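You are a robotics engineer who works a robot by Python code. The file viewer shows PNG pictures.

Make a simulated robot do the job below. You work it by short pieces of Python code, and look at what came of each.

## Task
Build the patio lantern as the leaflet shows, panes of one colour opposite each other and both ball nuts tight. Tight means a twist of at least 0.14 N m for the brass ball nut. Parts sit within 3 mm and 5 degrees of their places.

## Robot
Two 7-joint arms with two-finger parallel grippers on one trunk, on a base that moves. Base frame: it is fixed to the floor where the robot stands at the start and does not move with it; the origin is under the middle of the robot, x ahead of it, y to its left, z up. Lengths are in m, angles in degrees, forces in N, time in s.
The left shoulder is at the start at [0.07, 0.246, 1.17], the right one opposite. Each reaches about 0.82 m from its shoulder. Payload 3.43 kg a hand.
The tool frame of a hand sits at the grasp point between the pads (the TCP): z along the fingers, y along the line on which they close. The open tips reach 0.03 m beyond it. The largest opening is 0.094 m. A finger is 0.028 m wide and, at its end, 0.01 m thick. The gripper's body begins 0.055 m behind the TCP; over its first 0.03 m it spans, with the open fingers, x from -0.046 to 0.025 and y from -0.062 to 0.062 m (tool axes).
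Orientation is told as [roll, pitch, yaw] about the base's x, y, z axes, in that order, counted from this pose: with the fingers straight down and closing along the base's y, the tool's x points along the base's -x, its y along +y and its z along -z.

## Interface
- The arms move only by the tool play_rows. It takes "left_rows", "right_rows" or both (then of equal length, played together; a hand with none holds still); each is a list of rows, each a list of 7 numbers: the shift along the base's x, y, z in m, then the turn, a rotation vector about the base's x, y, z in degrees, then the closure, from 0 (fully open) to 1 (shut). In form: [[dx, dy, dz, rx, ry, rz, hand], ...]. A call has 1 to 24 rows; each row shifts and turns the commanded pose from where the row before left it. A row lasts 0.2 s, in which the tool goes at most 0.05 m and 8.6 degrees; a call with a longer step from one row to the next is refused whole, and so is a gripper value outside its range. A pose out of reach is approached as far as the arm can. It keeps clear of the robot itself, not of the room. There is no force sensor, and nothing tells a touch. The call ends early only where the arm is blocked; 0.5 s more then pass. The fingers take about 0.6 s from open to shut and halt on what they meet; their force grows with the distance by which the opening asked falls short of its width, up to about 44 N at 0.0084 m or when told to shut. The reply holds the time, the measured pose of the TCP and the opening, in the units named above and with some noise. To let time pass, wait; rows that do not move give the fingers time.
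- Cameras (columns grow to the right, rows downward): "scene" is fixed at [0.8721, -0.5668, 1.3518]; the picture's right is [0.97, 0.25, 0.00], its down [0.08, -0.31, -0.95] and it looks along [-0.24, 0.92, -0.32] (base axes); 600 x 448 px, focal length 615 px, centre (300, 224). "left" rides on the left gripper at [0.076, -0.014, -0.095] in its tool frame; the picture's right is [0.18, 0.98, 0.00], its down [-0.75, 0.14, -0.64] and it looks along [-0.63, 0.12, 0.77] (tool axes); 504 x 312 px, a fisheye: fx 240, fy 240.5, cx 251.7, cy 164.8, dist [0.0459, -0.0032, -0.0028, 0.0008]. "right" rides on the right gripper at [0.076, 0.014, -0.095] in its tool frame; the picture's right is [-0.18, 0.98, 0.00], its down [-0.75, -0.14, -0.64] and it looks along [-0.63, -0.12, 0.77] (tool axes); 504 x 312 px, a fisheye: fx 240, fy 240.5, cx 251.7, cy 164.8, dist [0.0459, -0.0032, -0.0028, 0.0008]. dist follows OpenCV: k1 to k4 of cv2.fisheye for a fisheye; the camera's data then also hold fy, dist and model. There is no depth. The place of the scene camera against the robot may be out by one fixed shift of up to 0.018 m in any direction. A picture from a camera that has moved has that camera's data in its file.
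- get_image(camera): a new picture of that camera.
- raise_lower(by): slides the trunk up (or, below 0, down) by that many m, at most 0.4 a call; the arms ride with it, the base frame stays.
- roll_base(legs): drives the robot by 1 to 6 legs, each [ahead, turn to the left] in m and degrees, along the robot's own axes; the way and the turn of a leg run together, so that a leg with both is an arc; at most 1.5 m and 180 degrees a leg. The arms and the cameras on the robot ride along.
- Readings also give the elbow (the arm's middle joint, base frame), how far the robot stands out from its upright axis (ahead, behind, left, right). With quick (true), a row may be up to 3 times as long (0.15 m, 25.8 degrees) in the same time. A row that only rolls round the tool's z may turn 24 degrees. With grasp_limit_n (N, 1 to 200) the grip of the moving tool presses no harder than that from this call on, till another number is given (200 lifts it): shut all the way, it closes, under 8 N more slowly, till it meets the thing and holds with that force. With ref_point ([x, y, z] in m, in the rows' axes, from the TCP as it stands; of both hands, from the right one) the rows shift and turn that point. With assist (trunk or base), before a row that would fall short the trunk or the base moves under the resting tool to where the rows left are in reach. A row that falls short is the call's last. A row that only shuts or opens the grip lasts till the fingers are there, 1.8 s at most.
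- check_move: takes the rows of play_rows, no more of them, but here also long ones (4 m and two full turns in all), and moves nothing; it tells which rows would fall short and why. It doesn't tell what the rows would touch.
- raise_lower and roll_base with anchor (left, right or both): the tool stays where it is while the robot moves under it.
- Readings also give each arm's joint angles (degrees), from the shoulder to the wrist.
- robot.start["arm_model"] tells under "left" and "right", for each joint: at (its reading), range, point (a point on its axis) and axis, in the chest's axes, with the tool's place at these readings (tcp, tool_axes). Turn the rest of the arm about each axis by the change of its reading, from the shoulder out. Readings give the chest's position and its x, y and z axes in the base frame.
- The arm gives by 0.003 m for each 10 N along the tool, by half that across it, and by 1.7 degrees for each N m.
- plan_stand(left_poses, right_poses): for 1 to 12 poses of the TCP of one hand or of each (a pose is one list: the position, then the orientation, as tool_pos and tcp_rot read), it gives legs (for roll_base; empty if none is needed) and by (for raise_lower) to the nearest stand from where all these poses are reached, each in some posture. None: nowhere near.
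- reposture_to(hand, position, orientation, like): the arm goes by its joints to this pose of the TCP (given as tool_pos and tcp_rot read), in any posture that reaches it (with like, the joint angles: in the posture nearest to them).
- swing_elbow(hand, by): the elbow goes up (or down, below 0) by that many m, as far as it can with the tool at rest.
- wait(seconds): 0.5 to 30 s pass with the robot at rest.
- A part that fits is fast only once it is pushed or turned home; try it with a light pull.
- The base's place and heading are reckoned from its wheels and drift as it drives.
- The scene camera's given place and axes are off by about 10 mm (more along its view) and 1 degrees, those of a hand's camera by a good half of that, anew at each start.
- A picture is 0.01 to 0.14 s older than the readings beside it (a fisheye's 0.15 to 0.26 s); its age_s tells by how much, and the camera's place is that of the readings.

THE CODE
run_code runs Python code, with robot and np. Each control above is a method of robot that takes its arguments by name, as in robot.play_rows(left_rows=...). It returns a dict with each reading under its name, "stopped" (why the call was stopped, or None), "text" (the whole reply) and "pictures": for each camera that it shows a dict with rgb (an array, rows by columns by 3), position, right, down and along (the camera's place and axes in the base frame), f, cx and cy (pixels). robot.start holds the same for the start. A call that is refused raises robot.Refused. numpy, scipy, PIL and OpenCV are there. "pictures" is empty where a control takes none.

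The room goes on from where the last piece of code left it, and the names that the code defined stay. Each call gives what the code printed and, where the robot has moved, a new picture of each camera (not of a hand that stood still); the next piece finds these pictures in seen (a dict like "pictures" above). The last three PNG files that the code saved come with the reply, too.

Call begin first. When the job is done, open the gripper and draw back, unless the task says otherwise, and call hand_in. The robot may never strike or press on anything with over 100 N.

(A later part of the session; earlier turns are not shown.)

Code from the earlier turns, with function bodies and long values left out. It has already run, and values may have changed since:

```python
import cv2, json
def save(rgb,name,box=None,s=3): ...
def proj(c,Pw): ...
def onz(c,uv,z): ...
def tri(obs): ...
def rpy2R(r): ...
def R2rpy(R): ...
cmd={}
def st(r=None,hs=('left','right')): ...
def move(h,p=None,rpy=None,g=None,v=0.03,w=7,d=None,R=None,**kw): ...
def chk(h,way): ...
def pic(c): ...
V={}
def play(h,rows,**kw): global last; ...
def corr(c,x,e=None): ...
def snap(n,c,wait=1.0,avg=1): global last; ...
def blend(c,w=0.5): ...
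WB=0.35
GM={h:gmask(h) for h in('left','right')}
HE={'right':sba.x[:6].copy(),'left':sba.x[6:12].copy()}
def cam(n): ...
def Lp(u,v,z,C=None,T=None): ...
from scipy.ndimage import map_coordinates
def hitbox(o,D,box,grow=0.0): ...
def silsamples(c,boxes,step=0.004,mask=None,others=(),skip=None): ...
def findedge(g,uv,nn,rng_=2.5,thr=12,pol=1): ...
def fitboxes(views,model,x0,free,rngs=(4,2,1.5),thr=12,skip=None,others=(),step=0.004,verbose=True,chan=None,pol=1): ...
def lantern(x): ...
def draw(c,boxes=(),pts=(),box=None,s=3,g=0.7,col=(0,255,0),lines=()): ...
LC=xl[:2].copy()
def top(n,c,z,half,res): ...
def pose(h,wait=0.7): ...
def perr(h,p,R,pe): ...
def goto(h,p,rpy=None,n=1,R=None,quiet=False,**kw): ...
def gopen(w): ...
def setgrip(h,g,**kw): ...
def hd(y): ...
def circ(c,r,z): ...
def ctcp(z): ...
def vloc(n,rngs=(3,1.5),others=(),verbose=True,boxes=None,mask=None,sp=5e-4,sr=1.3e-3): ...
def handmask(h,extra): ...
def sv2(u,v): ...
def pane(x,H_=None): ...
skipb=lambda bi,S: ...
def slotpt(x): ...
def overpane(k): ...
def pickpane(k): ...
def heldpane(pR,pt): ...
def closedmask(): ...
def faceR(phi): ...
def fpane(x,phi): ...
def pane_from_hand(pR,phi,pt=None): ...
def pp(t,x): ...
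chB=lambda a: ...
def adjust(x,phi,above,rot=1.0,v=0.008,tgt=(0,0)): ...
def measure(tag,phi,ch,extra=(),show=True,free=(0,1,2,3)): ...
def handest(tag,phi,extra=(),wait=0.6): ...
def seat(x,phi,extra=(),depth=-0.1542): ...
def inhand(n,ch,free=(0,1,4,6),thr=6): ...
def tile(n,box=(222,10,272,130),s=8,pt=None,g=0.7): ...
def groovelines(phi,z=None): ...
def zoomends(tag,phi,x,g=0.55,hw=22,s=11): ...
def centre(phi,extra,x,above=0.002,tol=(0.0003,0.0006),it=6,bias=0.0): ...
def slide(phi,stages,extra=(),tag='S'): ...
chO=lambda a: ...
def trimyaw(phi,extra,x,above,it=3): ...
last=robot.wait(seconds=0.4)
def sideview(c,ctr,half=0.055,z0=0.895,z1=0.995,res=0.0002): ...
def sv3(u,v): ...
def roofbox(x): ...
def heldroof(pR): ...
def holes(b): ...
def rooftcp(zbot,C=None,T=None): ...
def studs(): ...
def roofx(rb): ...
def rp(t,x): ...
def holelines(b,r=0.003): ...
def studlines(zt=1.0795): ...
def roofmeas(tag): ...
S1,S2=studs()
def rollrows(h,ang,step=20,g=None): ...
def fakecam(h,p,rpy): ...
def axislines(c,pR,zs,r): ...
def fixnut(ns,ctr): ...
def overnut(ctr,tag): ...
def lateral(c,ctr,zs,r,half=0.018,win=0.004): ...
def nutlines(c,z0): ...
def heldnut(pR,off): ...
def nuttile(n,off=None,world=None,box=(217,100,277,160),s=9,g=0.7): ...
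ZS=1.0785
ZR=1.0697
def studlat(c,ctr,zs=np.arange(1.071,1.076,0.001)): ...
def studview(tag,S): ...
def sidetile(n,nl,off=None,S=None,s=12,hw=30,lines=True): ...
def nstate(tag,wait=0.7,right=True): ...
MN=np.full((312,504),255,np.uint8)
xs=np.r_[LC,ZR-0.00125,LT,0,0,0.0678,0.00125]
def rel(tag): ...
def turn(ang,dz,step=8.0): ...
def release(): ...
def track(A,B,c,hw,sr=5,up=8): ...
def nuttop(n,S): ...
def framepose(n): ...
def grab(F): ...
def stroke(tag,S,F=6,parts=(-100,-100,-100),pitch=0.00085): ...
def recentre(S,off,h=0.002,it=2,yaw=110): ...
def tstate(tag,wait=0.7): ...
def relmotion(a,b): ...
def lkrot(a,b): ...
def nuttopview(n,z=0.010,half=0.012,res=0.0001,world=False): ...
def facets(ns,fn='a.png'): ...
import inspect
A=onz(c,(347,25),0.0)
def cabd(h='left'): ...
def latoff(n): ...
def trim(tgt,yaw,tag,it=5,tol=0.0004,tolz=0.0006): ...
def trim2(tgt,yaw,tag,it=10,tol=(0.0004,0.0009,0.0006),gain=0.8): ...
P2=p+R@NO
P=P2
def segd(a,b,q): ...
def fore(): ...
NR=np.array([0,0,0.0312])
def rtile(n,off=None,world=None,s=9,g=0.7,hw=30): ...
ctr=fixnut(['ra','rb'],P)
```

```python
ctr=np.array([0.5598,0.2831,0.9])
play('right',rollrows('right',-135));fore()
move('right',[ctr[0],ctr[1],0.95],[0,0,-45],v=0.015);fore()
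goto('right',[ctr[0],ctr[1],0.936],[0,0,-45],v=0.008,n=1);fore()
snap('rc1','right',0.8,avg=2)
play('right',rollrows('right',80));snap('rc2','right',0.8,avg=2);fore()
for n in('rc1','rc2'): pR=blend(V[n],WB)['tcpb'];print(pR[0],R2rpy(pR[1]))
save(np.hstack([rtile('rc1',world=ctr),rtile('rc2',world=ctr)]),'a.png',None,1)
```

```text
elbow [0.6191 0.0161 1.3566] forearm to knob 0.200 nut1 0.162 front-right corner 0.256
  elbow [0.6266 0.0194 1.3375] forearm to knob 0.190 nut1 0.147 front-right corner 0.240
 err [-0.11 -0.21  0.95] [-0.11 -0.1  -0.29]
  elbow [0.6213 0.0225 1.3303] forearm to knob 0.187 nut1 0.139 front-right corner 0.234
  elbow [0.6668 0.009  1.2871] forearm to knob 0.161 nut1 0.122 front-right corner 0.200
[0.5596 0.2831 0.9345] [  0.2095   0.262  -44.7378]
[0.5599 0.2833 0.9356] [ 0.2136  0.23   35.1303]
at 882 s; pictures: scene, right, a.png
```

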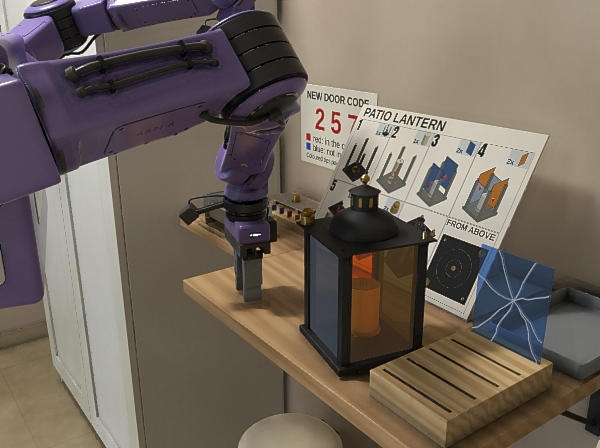

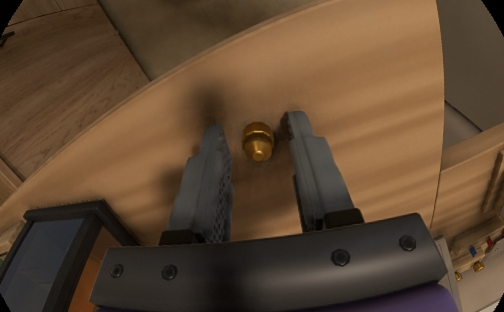

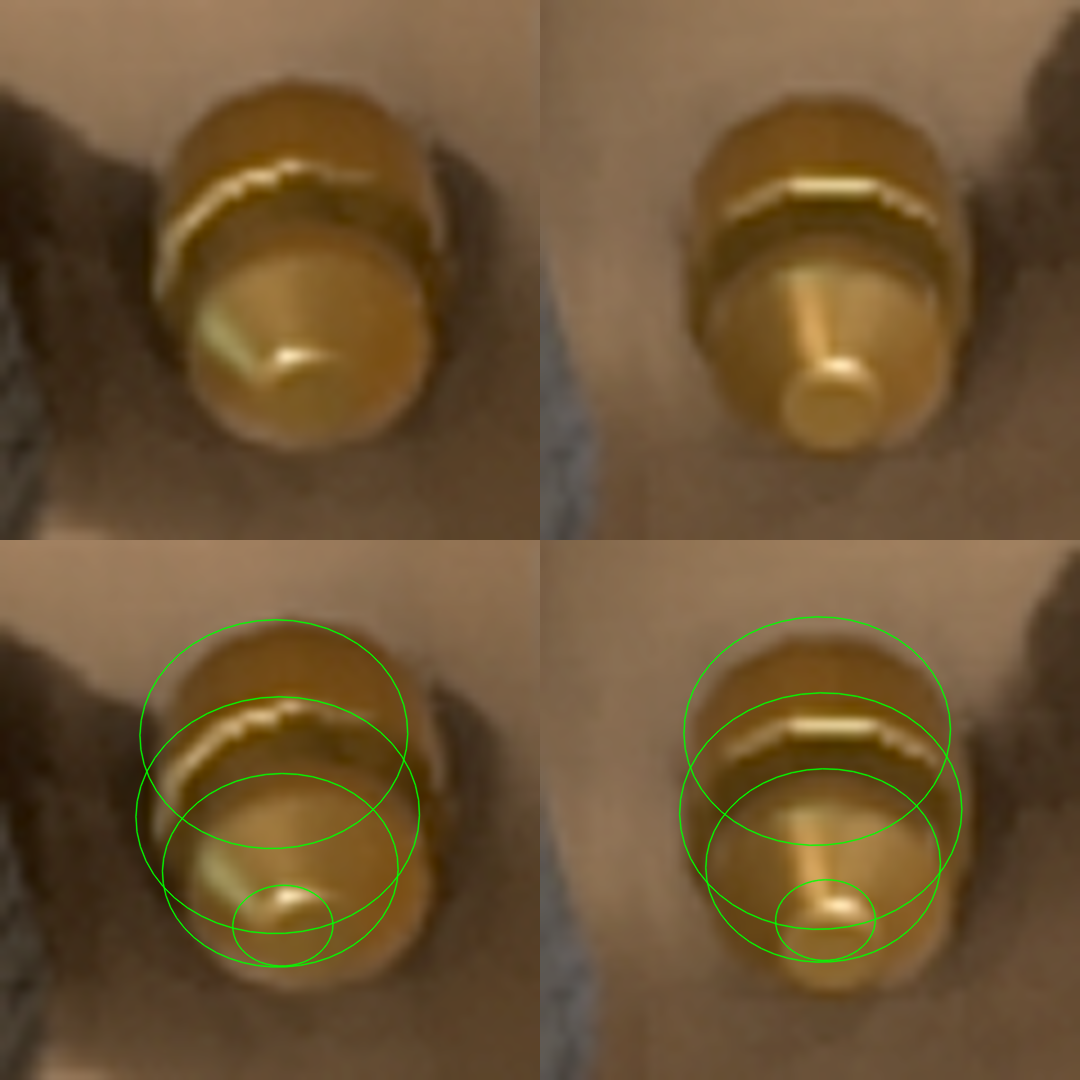

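```python
T=ctr+[0,0,0.0215]
X,r=tri([(cam('rc1'),proj(cam('rc1'),T)+np.array([27,12])/9),(cam('rc2'),proj(cam('rc2'),T)+np.array([7,28])/9)]);print(X,r)
ctr=np.r_[X[:2],0.9]
def trimR(tgt,yaw,tag,it=10,tol=(0.0004,0.0010,0.0006),gain=0.8):
    Rt=rpy2R([0,0,yaw])
    for i in range(it):
        snap(tag,'right',0.7,avg=2);p,R=blend(V[tag],WB)['tcpb'];e=tgt-(p+R@NR);et=Rt.T@e
        print('  trim (tool)',np.round(et*1e3,2),np.round(R2rpy(R),2))
        if (np.abs(et)<np.array(tol)).all(): return True
        if i==it-1: return False
        cmd['right']=(p,R);move('right',p+gain*(tgt-Rt@NR-p),R=Rt,v=0.003)
zb=X[2]-0.0215;print('bottom',zb)
ok=trimR(np.r_[ctr[:2],max(zb,0.900)+0.0003],35,'rd',it=8);print(ok)
save(np.hstack([rtile('rc1',world=ctr),rtile('rc2',world=ctr),rtile('rd',off=NR)]),'a.png',None,1)
```

```text
[0.561  0.284  0.9226] [array([-0.2, -0.2]), array([-0.1,  0.2])]
bottom 0.9010996686632051
  trim (tool) [-1.37 -0.08  2.91] [ 0.21  0.27 35.13]
  trim (tool) [-2.13 -0.33  0.45] [-0.07 -0.25 35.05]
  trim (tool) [-0.46 -0.3  -1.16] [-0.02 -0.26 35.08]
  trim (tool) [1.42 1.25 0.59] [ 0.16  0.21 35.04]
  trim (tool) [-0.22 -0.54 -0.45] [ 0.15  0.2  35.11]
True
at 888 s; pictures: scene, a.png
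```

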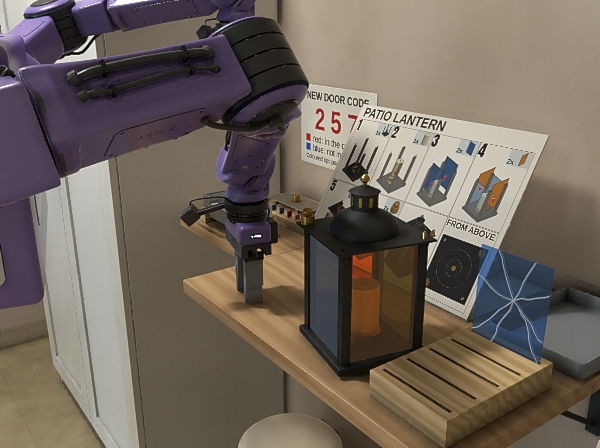

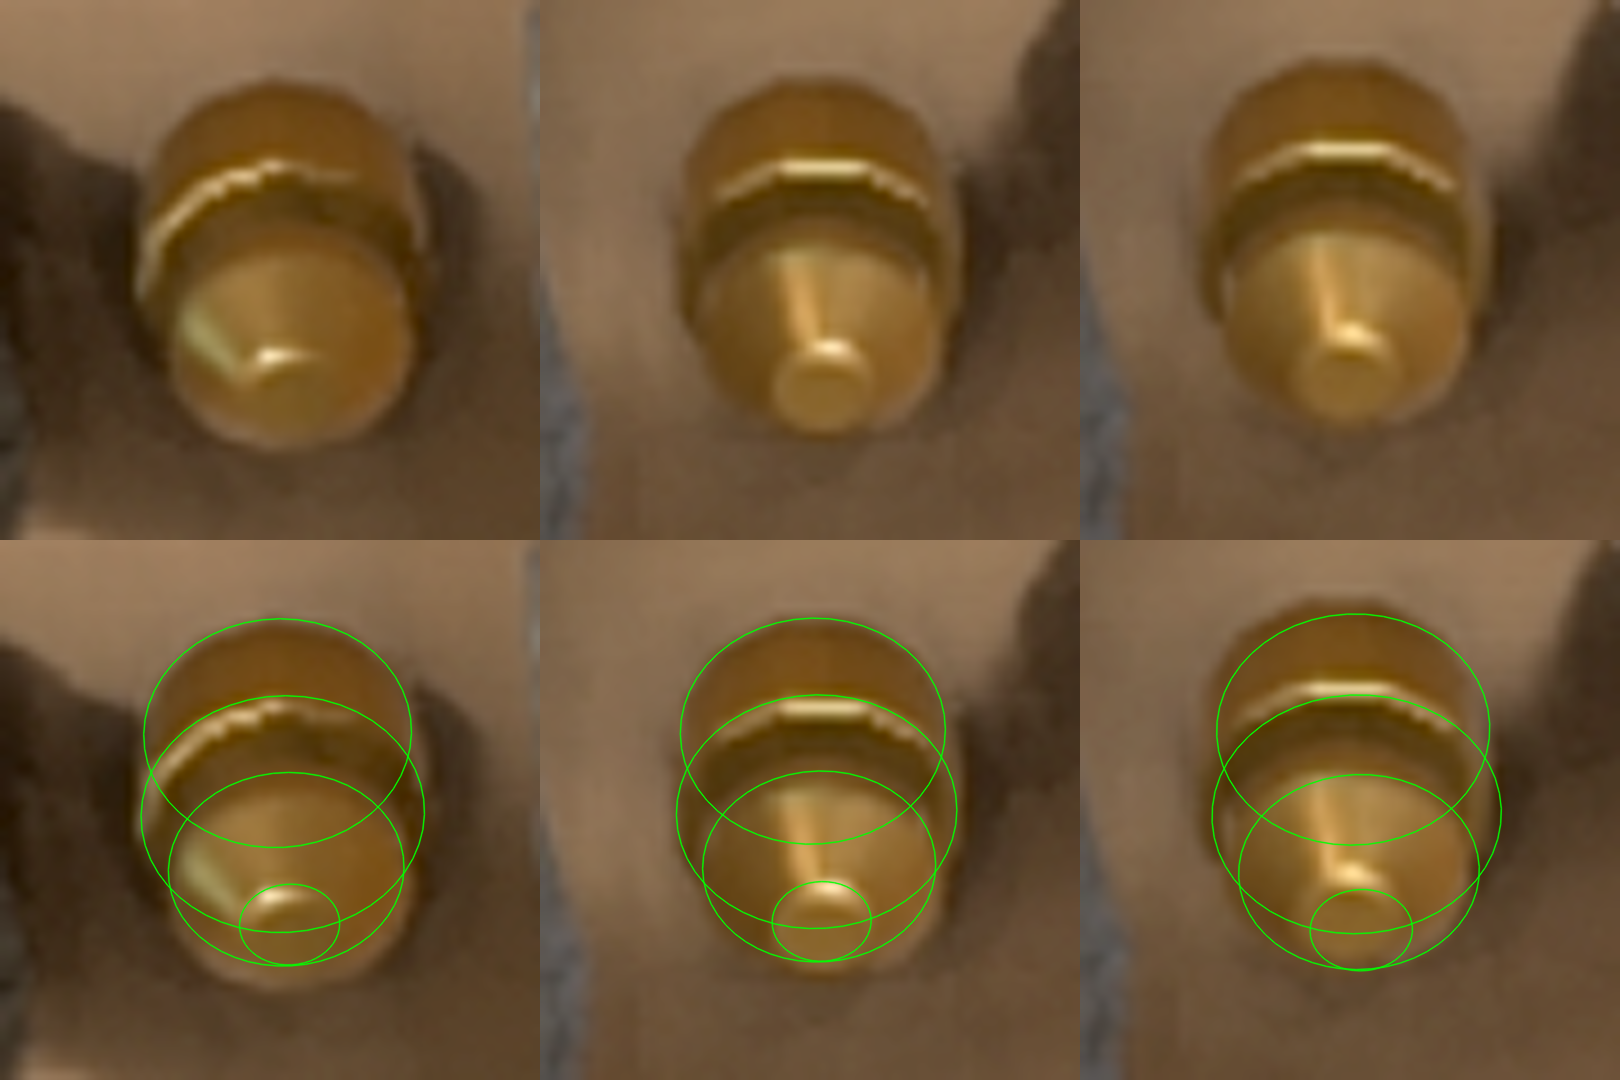

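```python
def siloff(n,off,h='right'):
    c=corr(blend(V[n],WB),HE[h]);p,R=blend(V[n],WB)['tcpb']
    cp=R.T@(c['position']-p);d=np.r_[(cp-off)[:2],0];d/=np.linalg.norm(d);e=np.array([-d[1],d[0],0])
    ts=np.arange(-0.004,0.005,0.00005);a=c['rgb'].astype(float);g=(a[...,2]+3)/(a[...,0]+3)
    pr=np.mean([map_coordinates(g,proj(c,np.array([p+R@(off+d*(0.009+t)+e*k) for t in ts]))[:,::-1].T,order=3) for k in(-0.0015,0,0.0015)],0)
    dd=pr[24:]-pr[:-24];return ts[dd.argmax()+12]
for n in('rd',): print(siloff(n,NR)*1e3)
for n in('rc1','rc2'):
    p,R=blend(V[n],WB)['tcpb'];print(n,siloff(n,R.T@(np.r_[ctr[:2],0.9005]-p))*1e3)
Rt=rpy2R([0,0,35])
for i in range(8):
    snap('re','right',0.7,avg=2);p,R=blend(V['re'],WB)['tcpb'];zt=(R.T@(np.r_[ctr[:2],0.9005]-p))
    dx=siloff('re',np.array([0,0,zt[2]]))-0.0003
    print('dx %.2f ztool %.2f y %.2f'%(dx*1e3,zt[2]*1e3,zt[1]*1e3),np.round(R2rpy(R),2))
    if abs(dx)<0.0004 and 0.0308<zt[2]<0.0320 and abs(zt[1])<0.0012: break
    cmd['right']=(p,R);move('right',p+0.8*Rt@np.array([dx,zt[1],zt[2]-0.0314]),R=Rt,v=0.003)
save(rtile('re',off=NR),'a.png',None,1)
```

```text
0.8999999999999703
rc1 -0.050000000000023984
rc2 0.14999999999997482
dx 0.40 ztool 31.65 y -0.54 [ 0.15  0.2  35.11]
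at 888 s; pictures: scene, a.png
```

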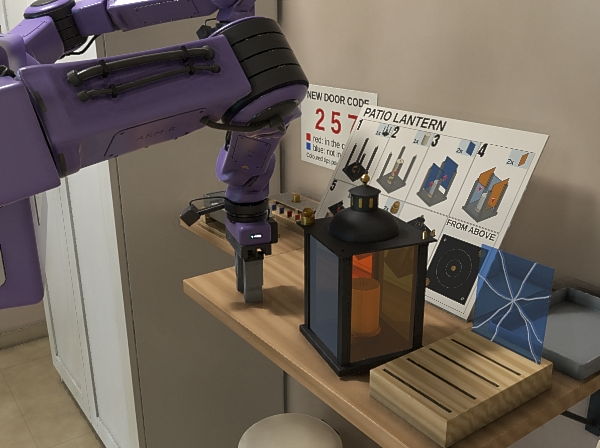

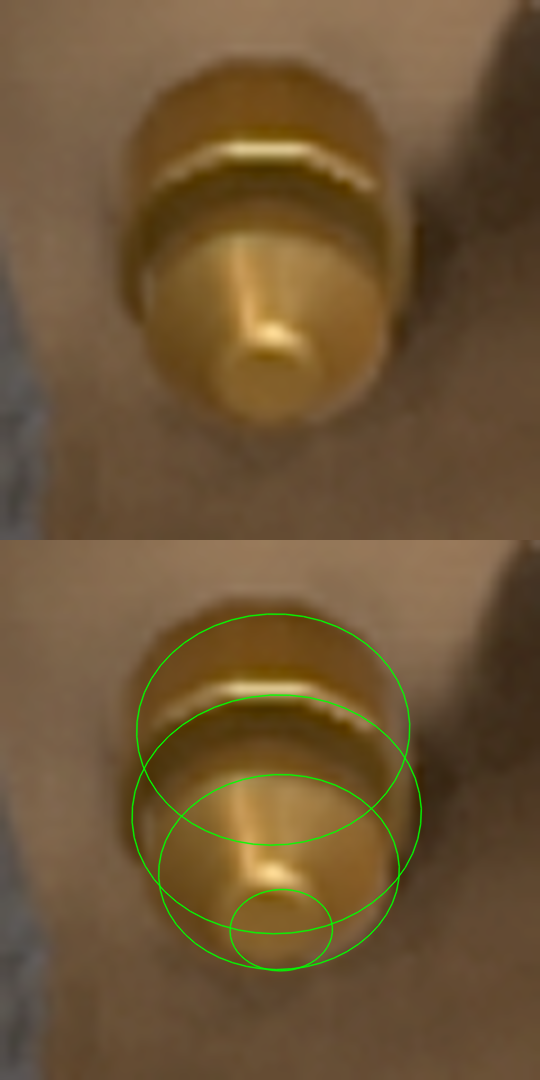

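```python
play('right',[[0,0,0,0,0,0,gopen(0.029)],[0,0,0,0,0,0,gopen(0.023)]])
print(setgrip('right',1.0,grasp_limit_n=15))
snap('rf','right',0.8,avg=2);print('sil',siloff('rf',np.array([0,0,0.03165]))*1e3)
move('right',d=[0,0,0.03],v=0.01)
snap('rg','right',0.8,avg=2);print(last['right_opening'],'sil',siloff('rg',np.array([0,0,0.03165]))*1e3)
NR=np.array([0.0005,0,0.03165])
save(np.hstack([rtile('re',off=NR),rtile('rf',off=NR),rtile('rg',off=NR)]),'a.png',None,1)
```

```text
0.0178
sil 1.2999999999999678
0.0178 sil 1.0499999999999694
at 894 s; pictures: scene, right, a.png
```

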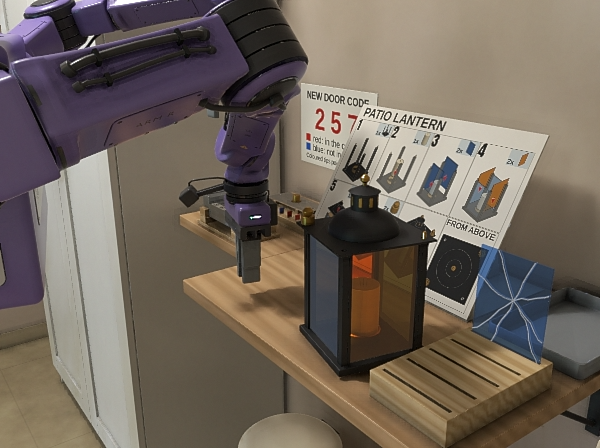

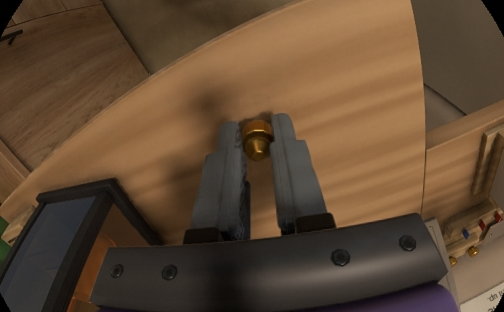

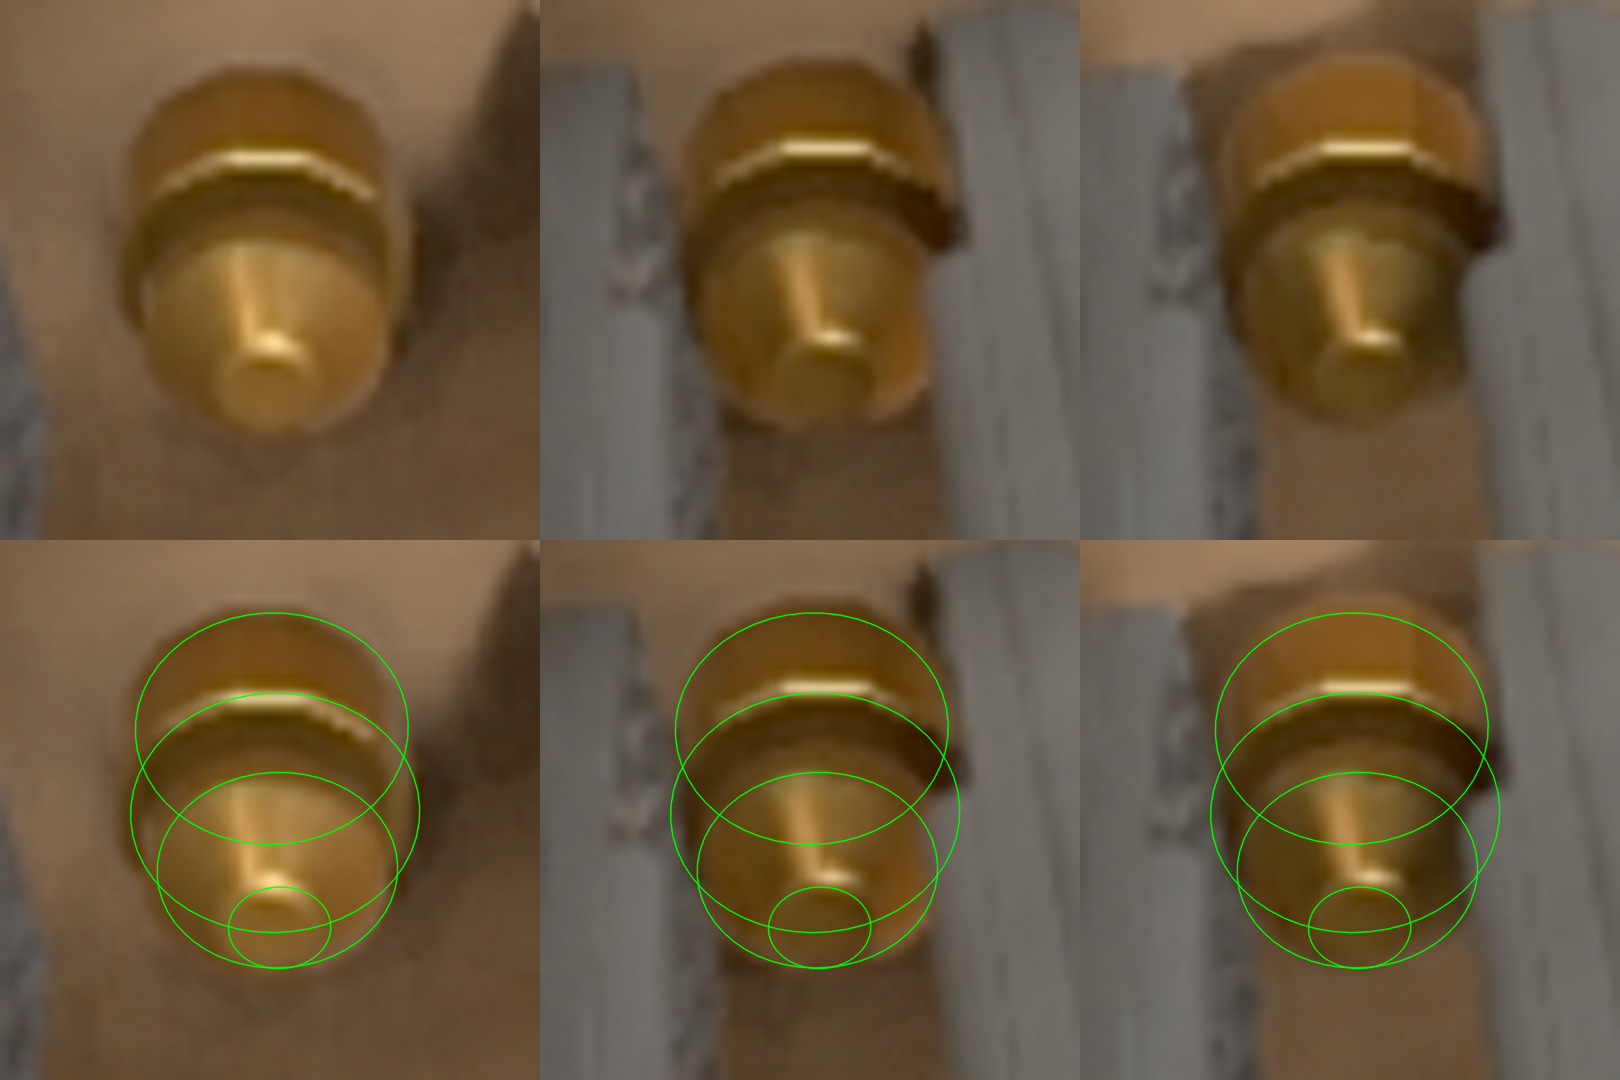

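```python
NR=np.array([0.0011,0.0005,0.03165])
snap('lf','left',0.5,avg=2);sc=pic('scene')
X,r=tri([(cam('lf'),(455,225)),(sc,(364,105))]);ax=np.array([np.cos(np.radians(49)),np.sin(np.radians(49))]);print('leaflet top left',X,r,'a',X[:2]@ax)
Xr=onz(sc,(548,134),X[2]);print('top right',Xr,Xr[:2]@ax);Xb=onz(sc,(466,320),0.9);print('bottom right',Xb,Xb[:2]@ax,'S2 a',S2[:2]@ax)
move('right',[P[0],P[1],1.17],[0,0,60]);fore()
move('right',[0.62,0.10,1.22],[0,0,90]);fore()
move('right',[0.80,0.06,1.21],[0,0,120]);fore()
move('right',[S2[0],S2[1],1.19],[0,0,140],v=0.02);fore();st()
save(V['lf']['rgb'],'a.png',None,2)
```

```text
leaflet top left [0.6854 0.6614 1.1732] [array([3.1, 4.8]), array([-1.3,  3.2])] a 0.9488194251777606
top right [1.0098 0.4581 1.1732] 1.0082154492912463
bottom right [0.9087 0.3294 0.9   ] 0.8447292287403235 S2 a 0.6730315521376861
  elbow [ 0.6642 -0.0333  1.3788] forearm to knob 0.273 nut1 0.287 front-right corner 0.324
  elbow [ 0.7418 -0.211   1.3848] forearm to knob 0.309 nut1 0.334 front-right corner 0.352
  elbow [ 0.7698 -0.2651  1.312 ] forearm to knob 0.280 nut1 0.350 front-right corner 0.326
  elbow [ 0.7692 -0.1517  1.2885] forearm to knob 0.236 nut1 0.314 front-right corner 0.279
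left [0.47, 0.5109, 1.1888] [0.0, 0.3, -40.2] open 0.0939 J [136.0, 68.5, 59.0, 102.0, -29.7, -123.0, -2.1] elb [0.1476, 0.4567, 1.3171]
right [0.8383, 0.1628, 1.1895] [-0.1, 0.3, 140.0] open 0.0177 J [100.4, 26.9, 98.4, 73.9, -35.7, -133.1, -7.7] elb [0.7692, -0.1517, 1.2885]
t 904.5 stopped None base [0.2952, -0.0549, 34.9] chest [0.2944, -0.056, 1.2367]
at 904 s; pictures: scene, right, a.png
```

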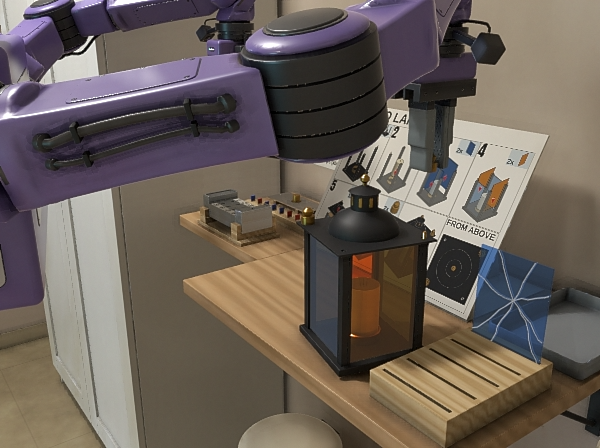

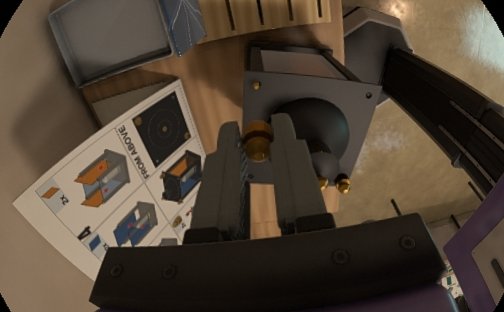

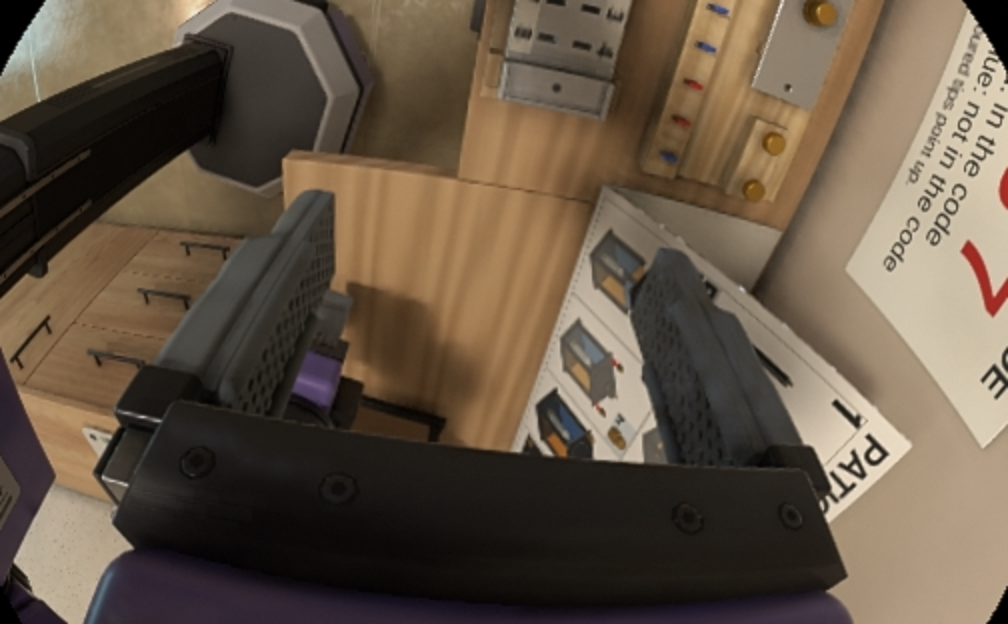

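```python
print(type(MN),MN.shape,MN.dtype,MN.mean(),MN[300,250],MN[20,250],GM['right'].mean(),GM['right'][300,250])
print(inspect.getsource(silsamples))
def studviewR(tag,S):
    c=snap(tag,'right',0.8,avg=2);pR=blend(c,WB)['tcpb'];cc=corr(blend(c,WB),HE['right'])
    nb=pR[0]+pR[1]@NR;ex,l=studlat(cc,nb)
    print(tag,'nut bottom',nb,'gap %.1f'%((nb[2]-ZS)*1e3),'stud is %.2f mm toward'%(l*1e3),ex[:2],'model',np.round((S-nb)[:2]*1e3,2),R2rpy(pR[1]))
    m=proj(cc,np.r_[nb[:2],ZS]).astype(int);box=(m[0]-20,m[1]-18,m[0]+20,m[1]+22)
    im=np.vstack([draw(cc,box=box,s=11),draw(cc,lines=[circ(nb,0.0015,ZS),circ(nb,0.0025,ZR)],box=box,s=11)])
    return nb,ex,l,im
move('right',[S2[0],S2[1],1.128],[0,0,140],v=0.015);fore()
o1=studviewR('sa',S2)
play('right',rollrows('right',-90));o2=studviewR('sb',S2);fore();st(hs=['right'])
save(np.hstack([o1[3],o2[3]]),'a.png',None,1)
```

```text
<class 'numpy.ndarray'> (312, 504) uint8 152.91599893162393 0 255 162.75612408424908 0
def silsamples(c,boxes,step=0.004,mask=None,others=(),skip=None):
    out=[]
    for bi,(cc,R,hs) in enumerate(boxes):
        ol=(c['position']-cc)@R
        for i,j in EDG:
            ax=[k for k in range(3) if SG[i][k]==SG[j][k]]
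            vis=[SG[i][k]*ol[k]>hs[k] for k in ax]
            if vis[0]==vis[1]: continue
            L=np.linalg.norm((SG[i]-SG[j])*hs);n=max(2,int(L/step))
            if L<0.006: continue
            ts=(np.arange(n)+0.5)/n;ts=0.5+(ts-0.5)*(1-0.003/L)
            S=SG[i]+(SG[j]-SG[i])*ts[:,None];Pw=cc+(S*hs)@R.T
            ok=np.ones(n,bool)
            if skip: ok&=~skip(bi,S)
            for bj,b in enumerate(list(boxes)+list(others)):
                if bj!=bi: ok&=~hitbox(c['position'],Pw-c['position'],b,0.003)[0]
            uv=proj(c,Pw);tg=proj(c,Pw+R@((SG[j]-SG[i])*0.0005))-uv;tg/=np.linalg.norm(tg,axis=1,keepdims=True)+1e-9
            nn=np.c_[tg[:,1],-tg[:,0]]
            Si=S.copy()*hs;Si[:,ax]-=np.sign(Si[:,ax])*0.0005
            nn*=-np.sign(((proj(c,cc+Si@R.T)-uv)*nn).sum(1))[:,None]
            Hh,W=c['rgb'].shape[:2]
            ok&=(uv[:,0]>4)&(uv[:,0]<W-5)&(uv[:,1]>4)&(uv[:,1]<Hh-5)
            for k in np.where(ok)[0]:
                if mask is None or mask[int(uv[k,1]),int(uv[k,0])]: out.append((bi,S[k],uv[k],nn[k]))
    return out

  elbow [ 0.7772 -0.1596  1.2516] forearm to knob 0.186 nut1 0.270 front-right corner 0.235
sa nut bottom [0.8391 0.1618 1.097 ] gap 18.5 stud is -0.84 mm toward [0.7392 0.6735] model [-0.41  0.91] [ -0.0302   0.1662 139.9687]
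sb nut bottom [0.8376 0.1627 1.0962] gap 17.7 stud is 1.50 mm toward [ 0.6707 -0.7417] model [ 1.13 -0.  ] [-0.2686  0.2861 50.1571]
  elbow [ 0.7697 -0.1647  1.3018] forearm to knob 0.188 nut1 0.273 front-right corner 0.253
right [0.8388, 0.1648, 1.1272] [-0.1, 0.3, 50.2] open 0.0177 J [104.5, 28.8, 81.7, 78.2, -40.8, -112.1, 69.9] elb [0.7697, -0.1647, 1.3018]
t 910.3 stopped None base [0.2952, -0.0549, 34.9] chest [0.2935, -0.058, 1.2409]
at 910 s; pictures: scene, right, a.png
```

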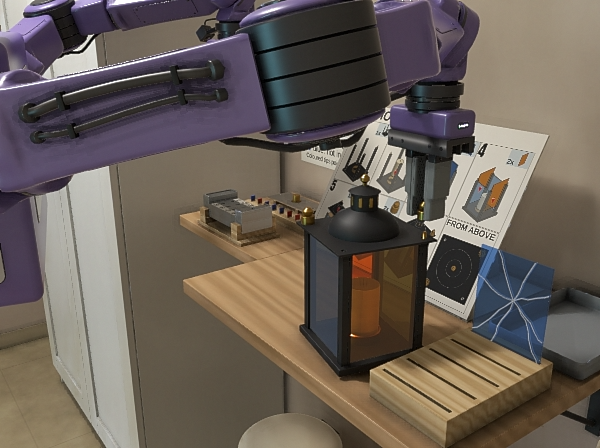

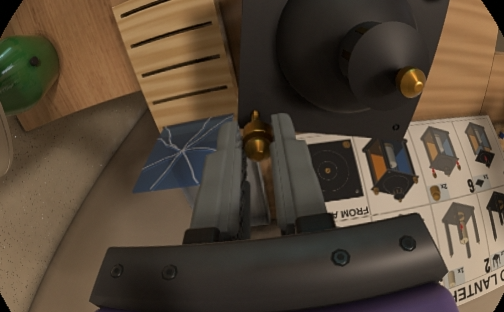

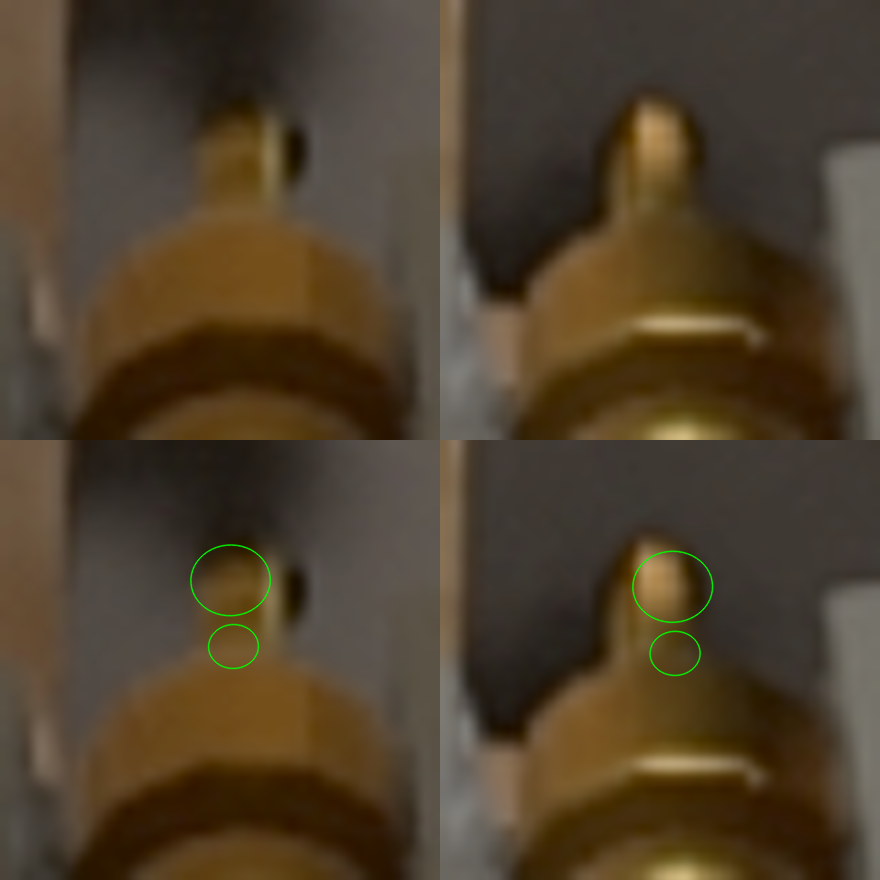

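```python
MR=np.full((312,504),255,np.uint8)
cv2.fillPoly(MR,[np.array([(82,312),(98,243),(180,230),(198,155),(212,112),(240,108),(276,106),(298,105),(318,145),(340,212),(426,206),(460,272),(470,312)])],0)
cv2.fillPoly(MR,[np.array([(0,312),(0,235),(40,312)])],0);cv2.fillPoly(MR,[np.array([(504,312),(504,235),(464,312)])],0)
play('right',rollrows('right',180));fore();o3=studviewR('sc',S2);st(hs=['right'])
os_=[o1,o2,o3]
A_=np.array([o[1][:2] for o in os_]);b_=np.array([o[0][:2]@o[1][:2]+o[2] for o in os_])
Sm2=np.linalg.lstsq(A_,b_,rcond=None)[0];print(Sm2,(A_@Sm2-b_)*1e3)
def relR(tag,S=S2,verbose=True):
    p,R=vloc(tag,boxes=roofbox(xs),mask=MR,verbose=verbose,sp=1.5e-3,sr=1.3e-3)
    nb=p+R@NR;print('   seen: bottom above roof %.2f'%((nb[2]-ZR)*1e3),'xy',np.round((nb-S)[:2]*1e3,2),'rpy',np.round(R2rpy(R),2));return p,R
for n in('sa','sb','sc'):
    p,R=relR(n);nb=p+R@NR;ex,l=studlat(cam(n),nb);print('    stud vs S2 along',np.round(ex[:2],2),'%.2f'%(((nb-S2)[:2]@ex[:2]+l)*1e3))
def rooflines(x):
    cc,R,hs=roofbox(x)[0];q=[cc+R@(np.array([a,b,1])*hs) for a,b in[(1,1),(1,-1),(-1,-1),(-1,1),(1,1)]]
    return [np.linspace(q[i],q[i+1],30) for i in range(4)]
save(np.vstack([draw(cam(n),lines=rooflines(xs),box=(100,0,504,200),s=2.5) for n in('sa','sb','sc')]),'a.png',None,1)
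save(o3[3],'b.png',None,1)
```

```text
elbow [ 0.7746 -0.1491  1.2223] forearm to knob 0.181 nut1 0.265 front-right corner 0.221
sc nut bottom [0.8405 0.1641 1.0964] gap 17.9 stud is -1.01 mm toward [-0.6715  0.741 ] model [-1.8  -1.44] [   0.0719    0.009  -130.3885]
right [0.8392, 0.1646, 1.1274] [0.2, 0.0, -130.4] open 0.0177 J [84.1, 26.7, 112.3, 78.3, -47.0, -138.1, -93.3] elb [0.7688, -0.151, 1.2206]
t 914.2 stopped None base [0.2952, -0.0549, 34.9] chest [0.2941, -0.0568, 1.238]
[0.8385 0.1612] [0.0002 0.2044 0.2044]
 vloc n 68 mad 0.05 e [ 1.5   1.72 -0.17] [ 0.01 -0.01  0.47]
   seen: bottom above roof 27.11 xy [1.46 0.41] rpy [ -0.04   0.17 140.44]
    stud vs S2 along [0.73 0.68] 0.54
 vloc n 61 mad 0.06 e [0.35 0.3  0.46] [ 0.01 -0.01  0.57]
   seen: bottom above roof 26.93 xy [-1.26  0.88] rpy [-0.27  0.28 50.72]
    stud vs S2 along [ 0.68 -0.74] -0.03
 vloc n 64 mad 0.06 e [-1.19  1.73  0.62] [0.01 0.01 0.6 ]
   seen: bottom above roof 27.31 xy [1.12 2.59] rpy [   0.06    0.01 -129.79]
    stud vs S2 along [-0.68  0.73] 0.12
at 914 s; pictures: scene, right, a.png, b.png
```

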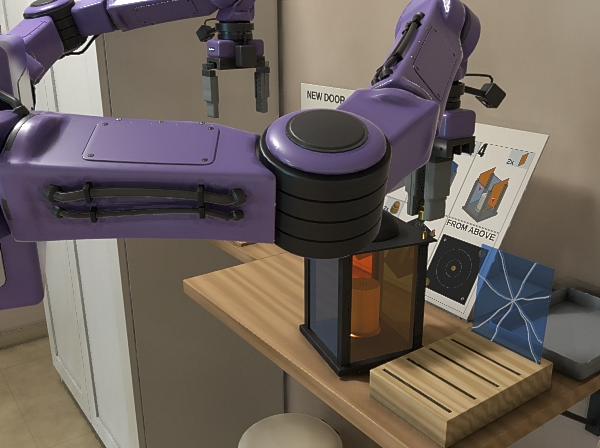

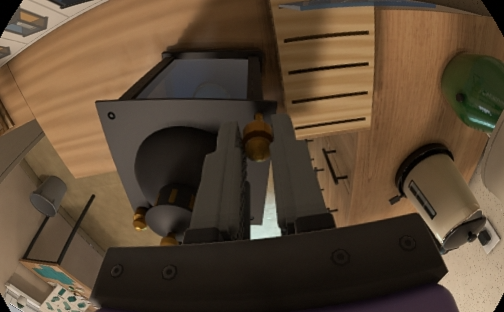

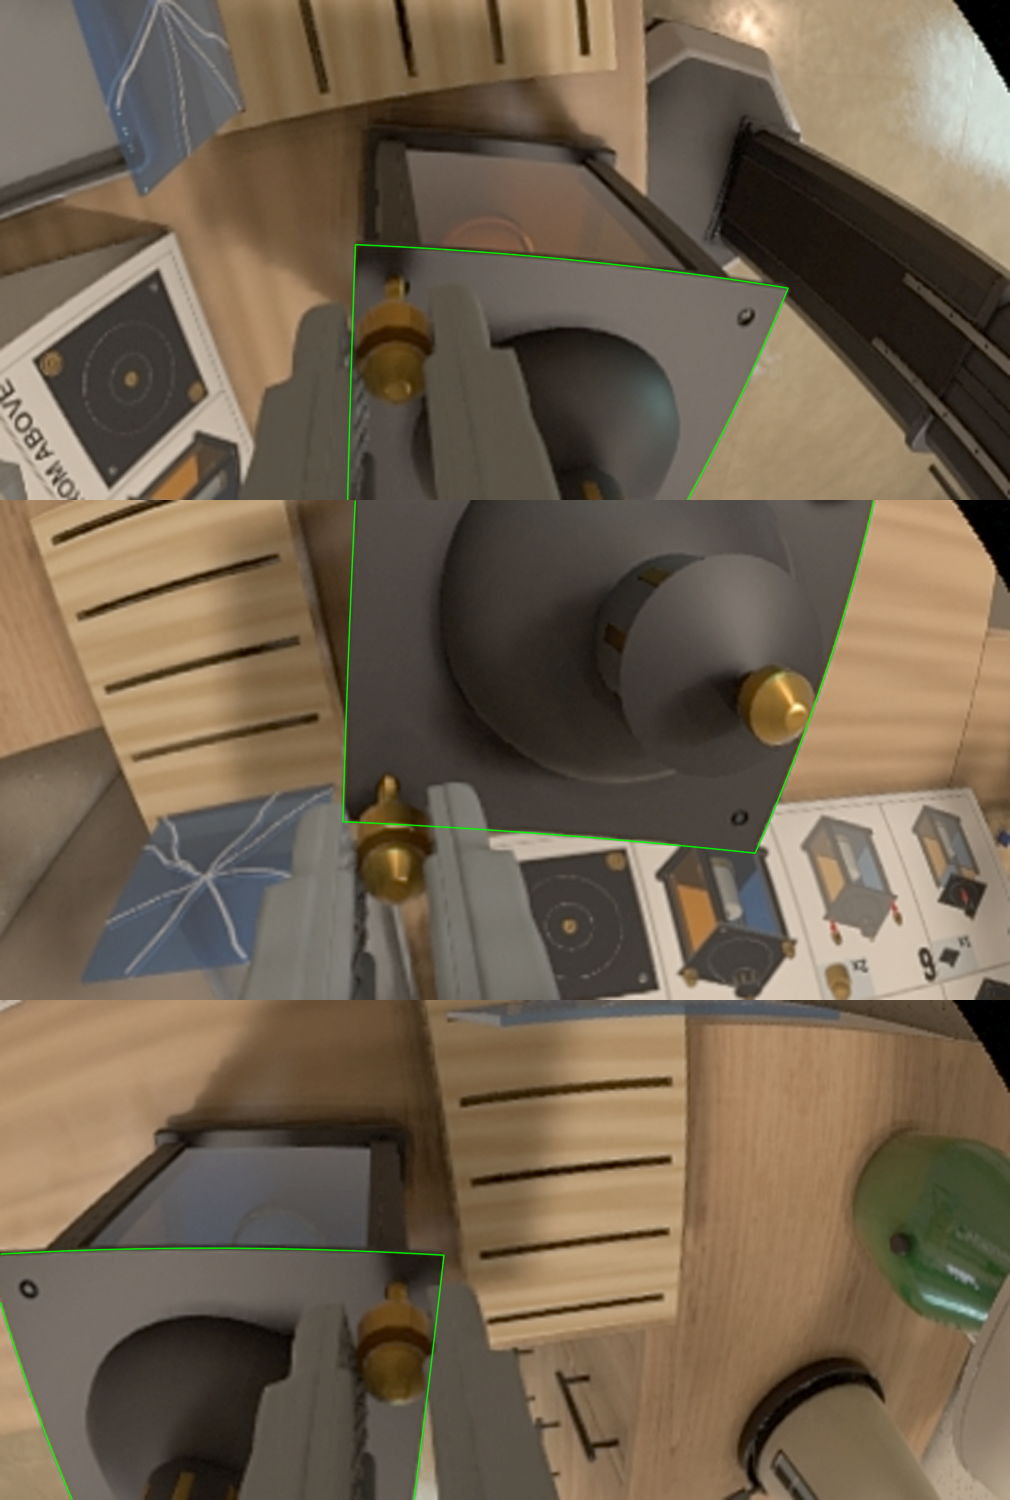

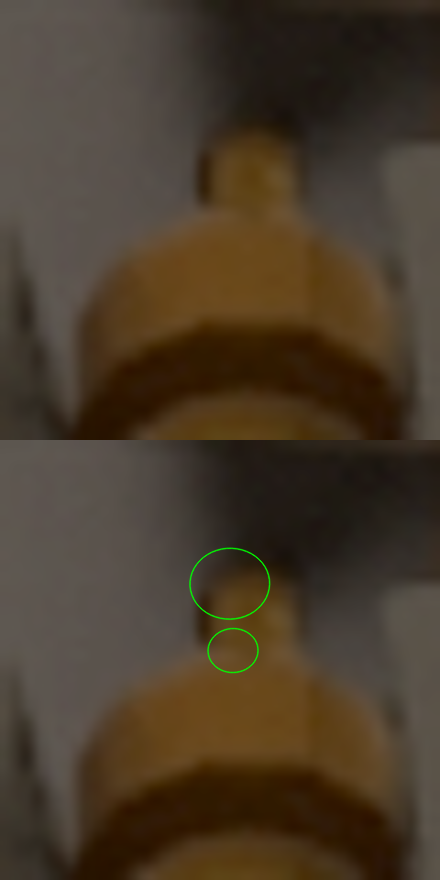

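```python
ST=S2+np.array([0.00035,0.00042,0])
def scrop(tag,s=12,hw=(24,24),ctr_=(425,228)):
    rgb=np.mean([pic('scene')['rgb'] for i in range(2)],0).astype(np.uint8);V[tag+'s']=rgb
    x_,y_=ctr_;im=rgb[y_-hw[1]:y_+hw[1],x_-hw[0]:x_+hw[0]]
    return cv2.resize((255*(im/255.)**0.7).astype(np.uint8),None,fx=s,fy=s,interpolation=cv2.INTER_CUBIC)
def seenR(tag,wait=0.7):
    c=snap(tag,'right',wait,avg=2);pb,Rb=blend(c,WB)['tcpb'];p,R=vloc(tag,boxes=roofbox(xs),mask=MR,verbose=False,sp=2e-3,sr=2e-3)
    nb=p+R@NR;print(tag,'h %.2f'%((nb[2]-ZR)*1e3),'(read %.2f)'%(((pb+Rb@NR)[2]-ZR)*1e3),'xy',np.round((nb-ST)[:2]*1e3,2),'rpy',np.round(R2rpy(Rb),2),'open',last['right_opening'])
    return nb,Rb
def servoR(h,yaw,tag,it=6,tol=0.0006,tolz=0.0009,gain=0.9):
    Rt=rpy2R([0,0,yaw])
    for i in range(it):
        nb,Rb=seenR(tag);e=np.r_[ST[:2],ZR+h]-nb
        if np.linalg.norm(e[:2])<tol and abs(e[2])<tolz: return True
        if i==it-1: return False
        p0=cmd['right'][0];cmd['right']=(p0,Rb);move('right',p0+gain*e,R=Rt,v=0.004)
print((ZS-ZR)*1e3)
servoR(0.015,230,'t0',it=2)
print(servoR(0.0115,230,'t1'))
save(scrop('t1'),'a.png',None,1)
```

```text
8.799999999999919
t0 h 27.35 (read 26.69) xy [0.76 2.19] rpy [   0.07    0.01 -130.39] open 0.0177
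t0 h 16.50 (read 15.82) xy [ 0.89 -0.12] rpy [  -0.06   -0.06 -129.9 ] open 0.0177
t1 h 16.58 (read 15.92) xy [ 0.9  -0.12] rpy [  -0.06   -0.06 -129.9 ] open 0.0177
t1 h 17.39 (read 12.08) xy [ 4.76 -2.17] rpy [  -0.04   -0.05 -129.89] open 0.0177
t1 h 12.37 (read 9.11) xy [-2.09  0.39] rpy [   0.38    0.38 -129.83] open 0.0173
t1 h 13.22 (read 9.06) xy [-1.55  0.26] rpy [  -0.44   -0.04 -130.22] open 0.0173
t1 h 11.55 (read 8.37) xy [-2.25  0.72] rpy [  -0.18   -0.29 -129.82] open 0.0173
t1 h 9.39 (read 9.04) xy [-2.6   0.99] rpy [  -0.01    0.31 -130.23] open 0.0173
False
at 924 s; pictures: scene, right, a.png
```

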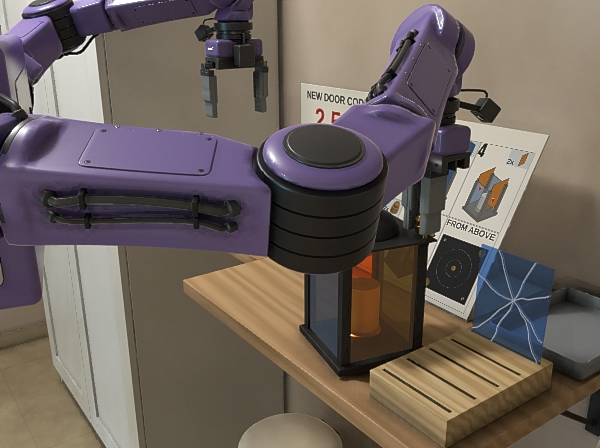

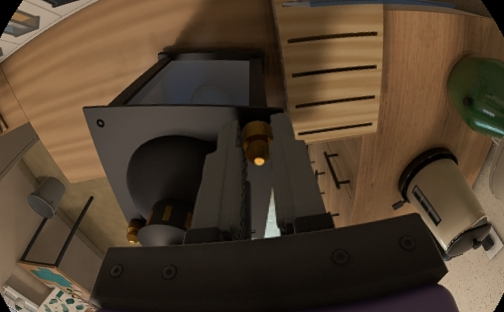

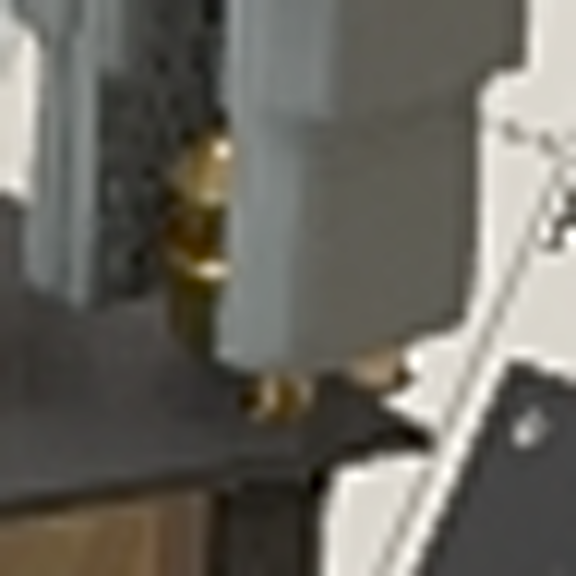

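```python
move('right',d=[0,0,0.012],v=0.004)
snap('t2','right',0.8,avg=3);print(last['right_opening'])
for n in('sc','t0','t1','t2'):
    p,R=blend(V[n],WB)['tcpb'];print(n,p+R@NR,R2rpy(R))
save(np.hstack([rtile(n,off=NR,g=0.6) for n in('sc','t1','t2')]),'a.png',None,1)
save(scrop('t2'),'b.png',None,1)
```

```text
0.0173
sc [0.8405 0.1641 1.0964] [   0.0719    0.009  -130.3885]
t0 [0.8397 0.1619 1.0855] [  -0.0608   -0.0618 -129.9003]
t1 [0.836  0.164  1.0787] [  -0.0088    0.3087 -130.232 ]
t2 [0.8403 0.1619 1.0851] [   0.065     0.0607 -130.2594]
at 926 s; pictures: scene, right, a.png, b.png
```

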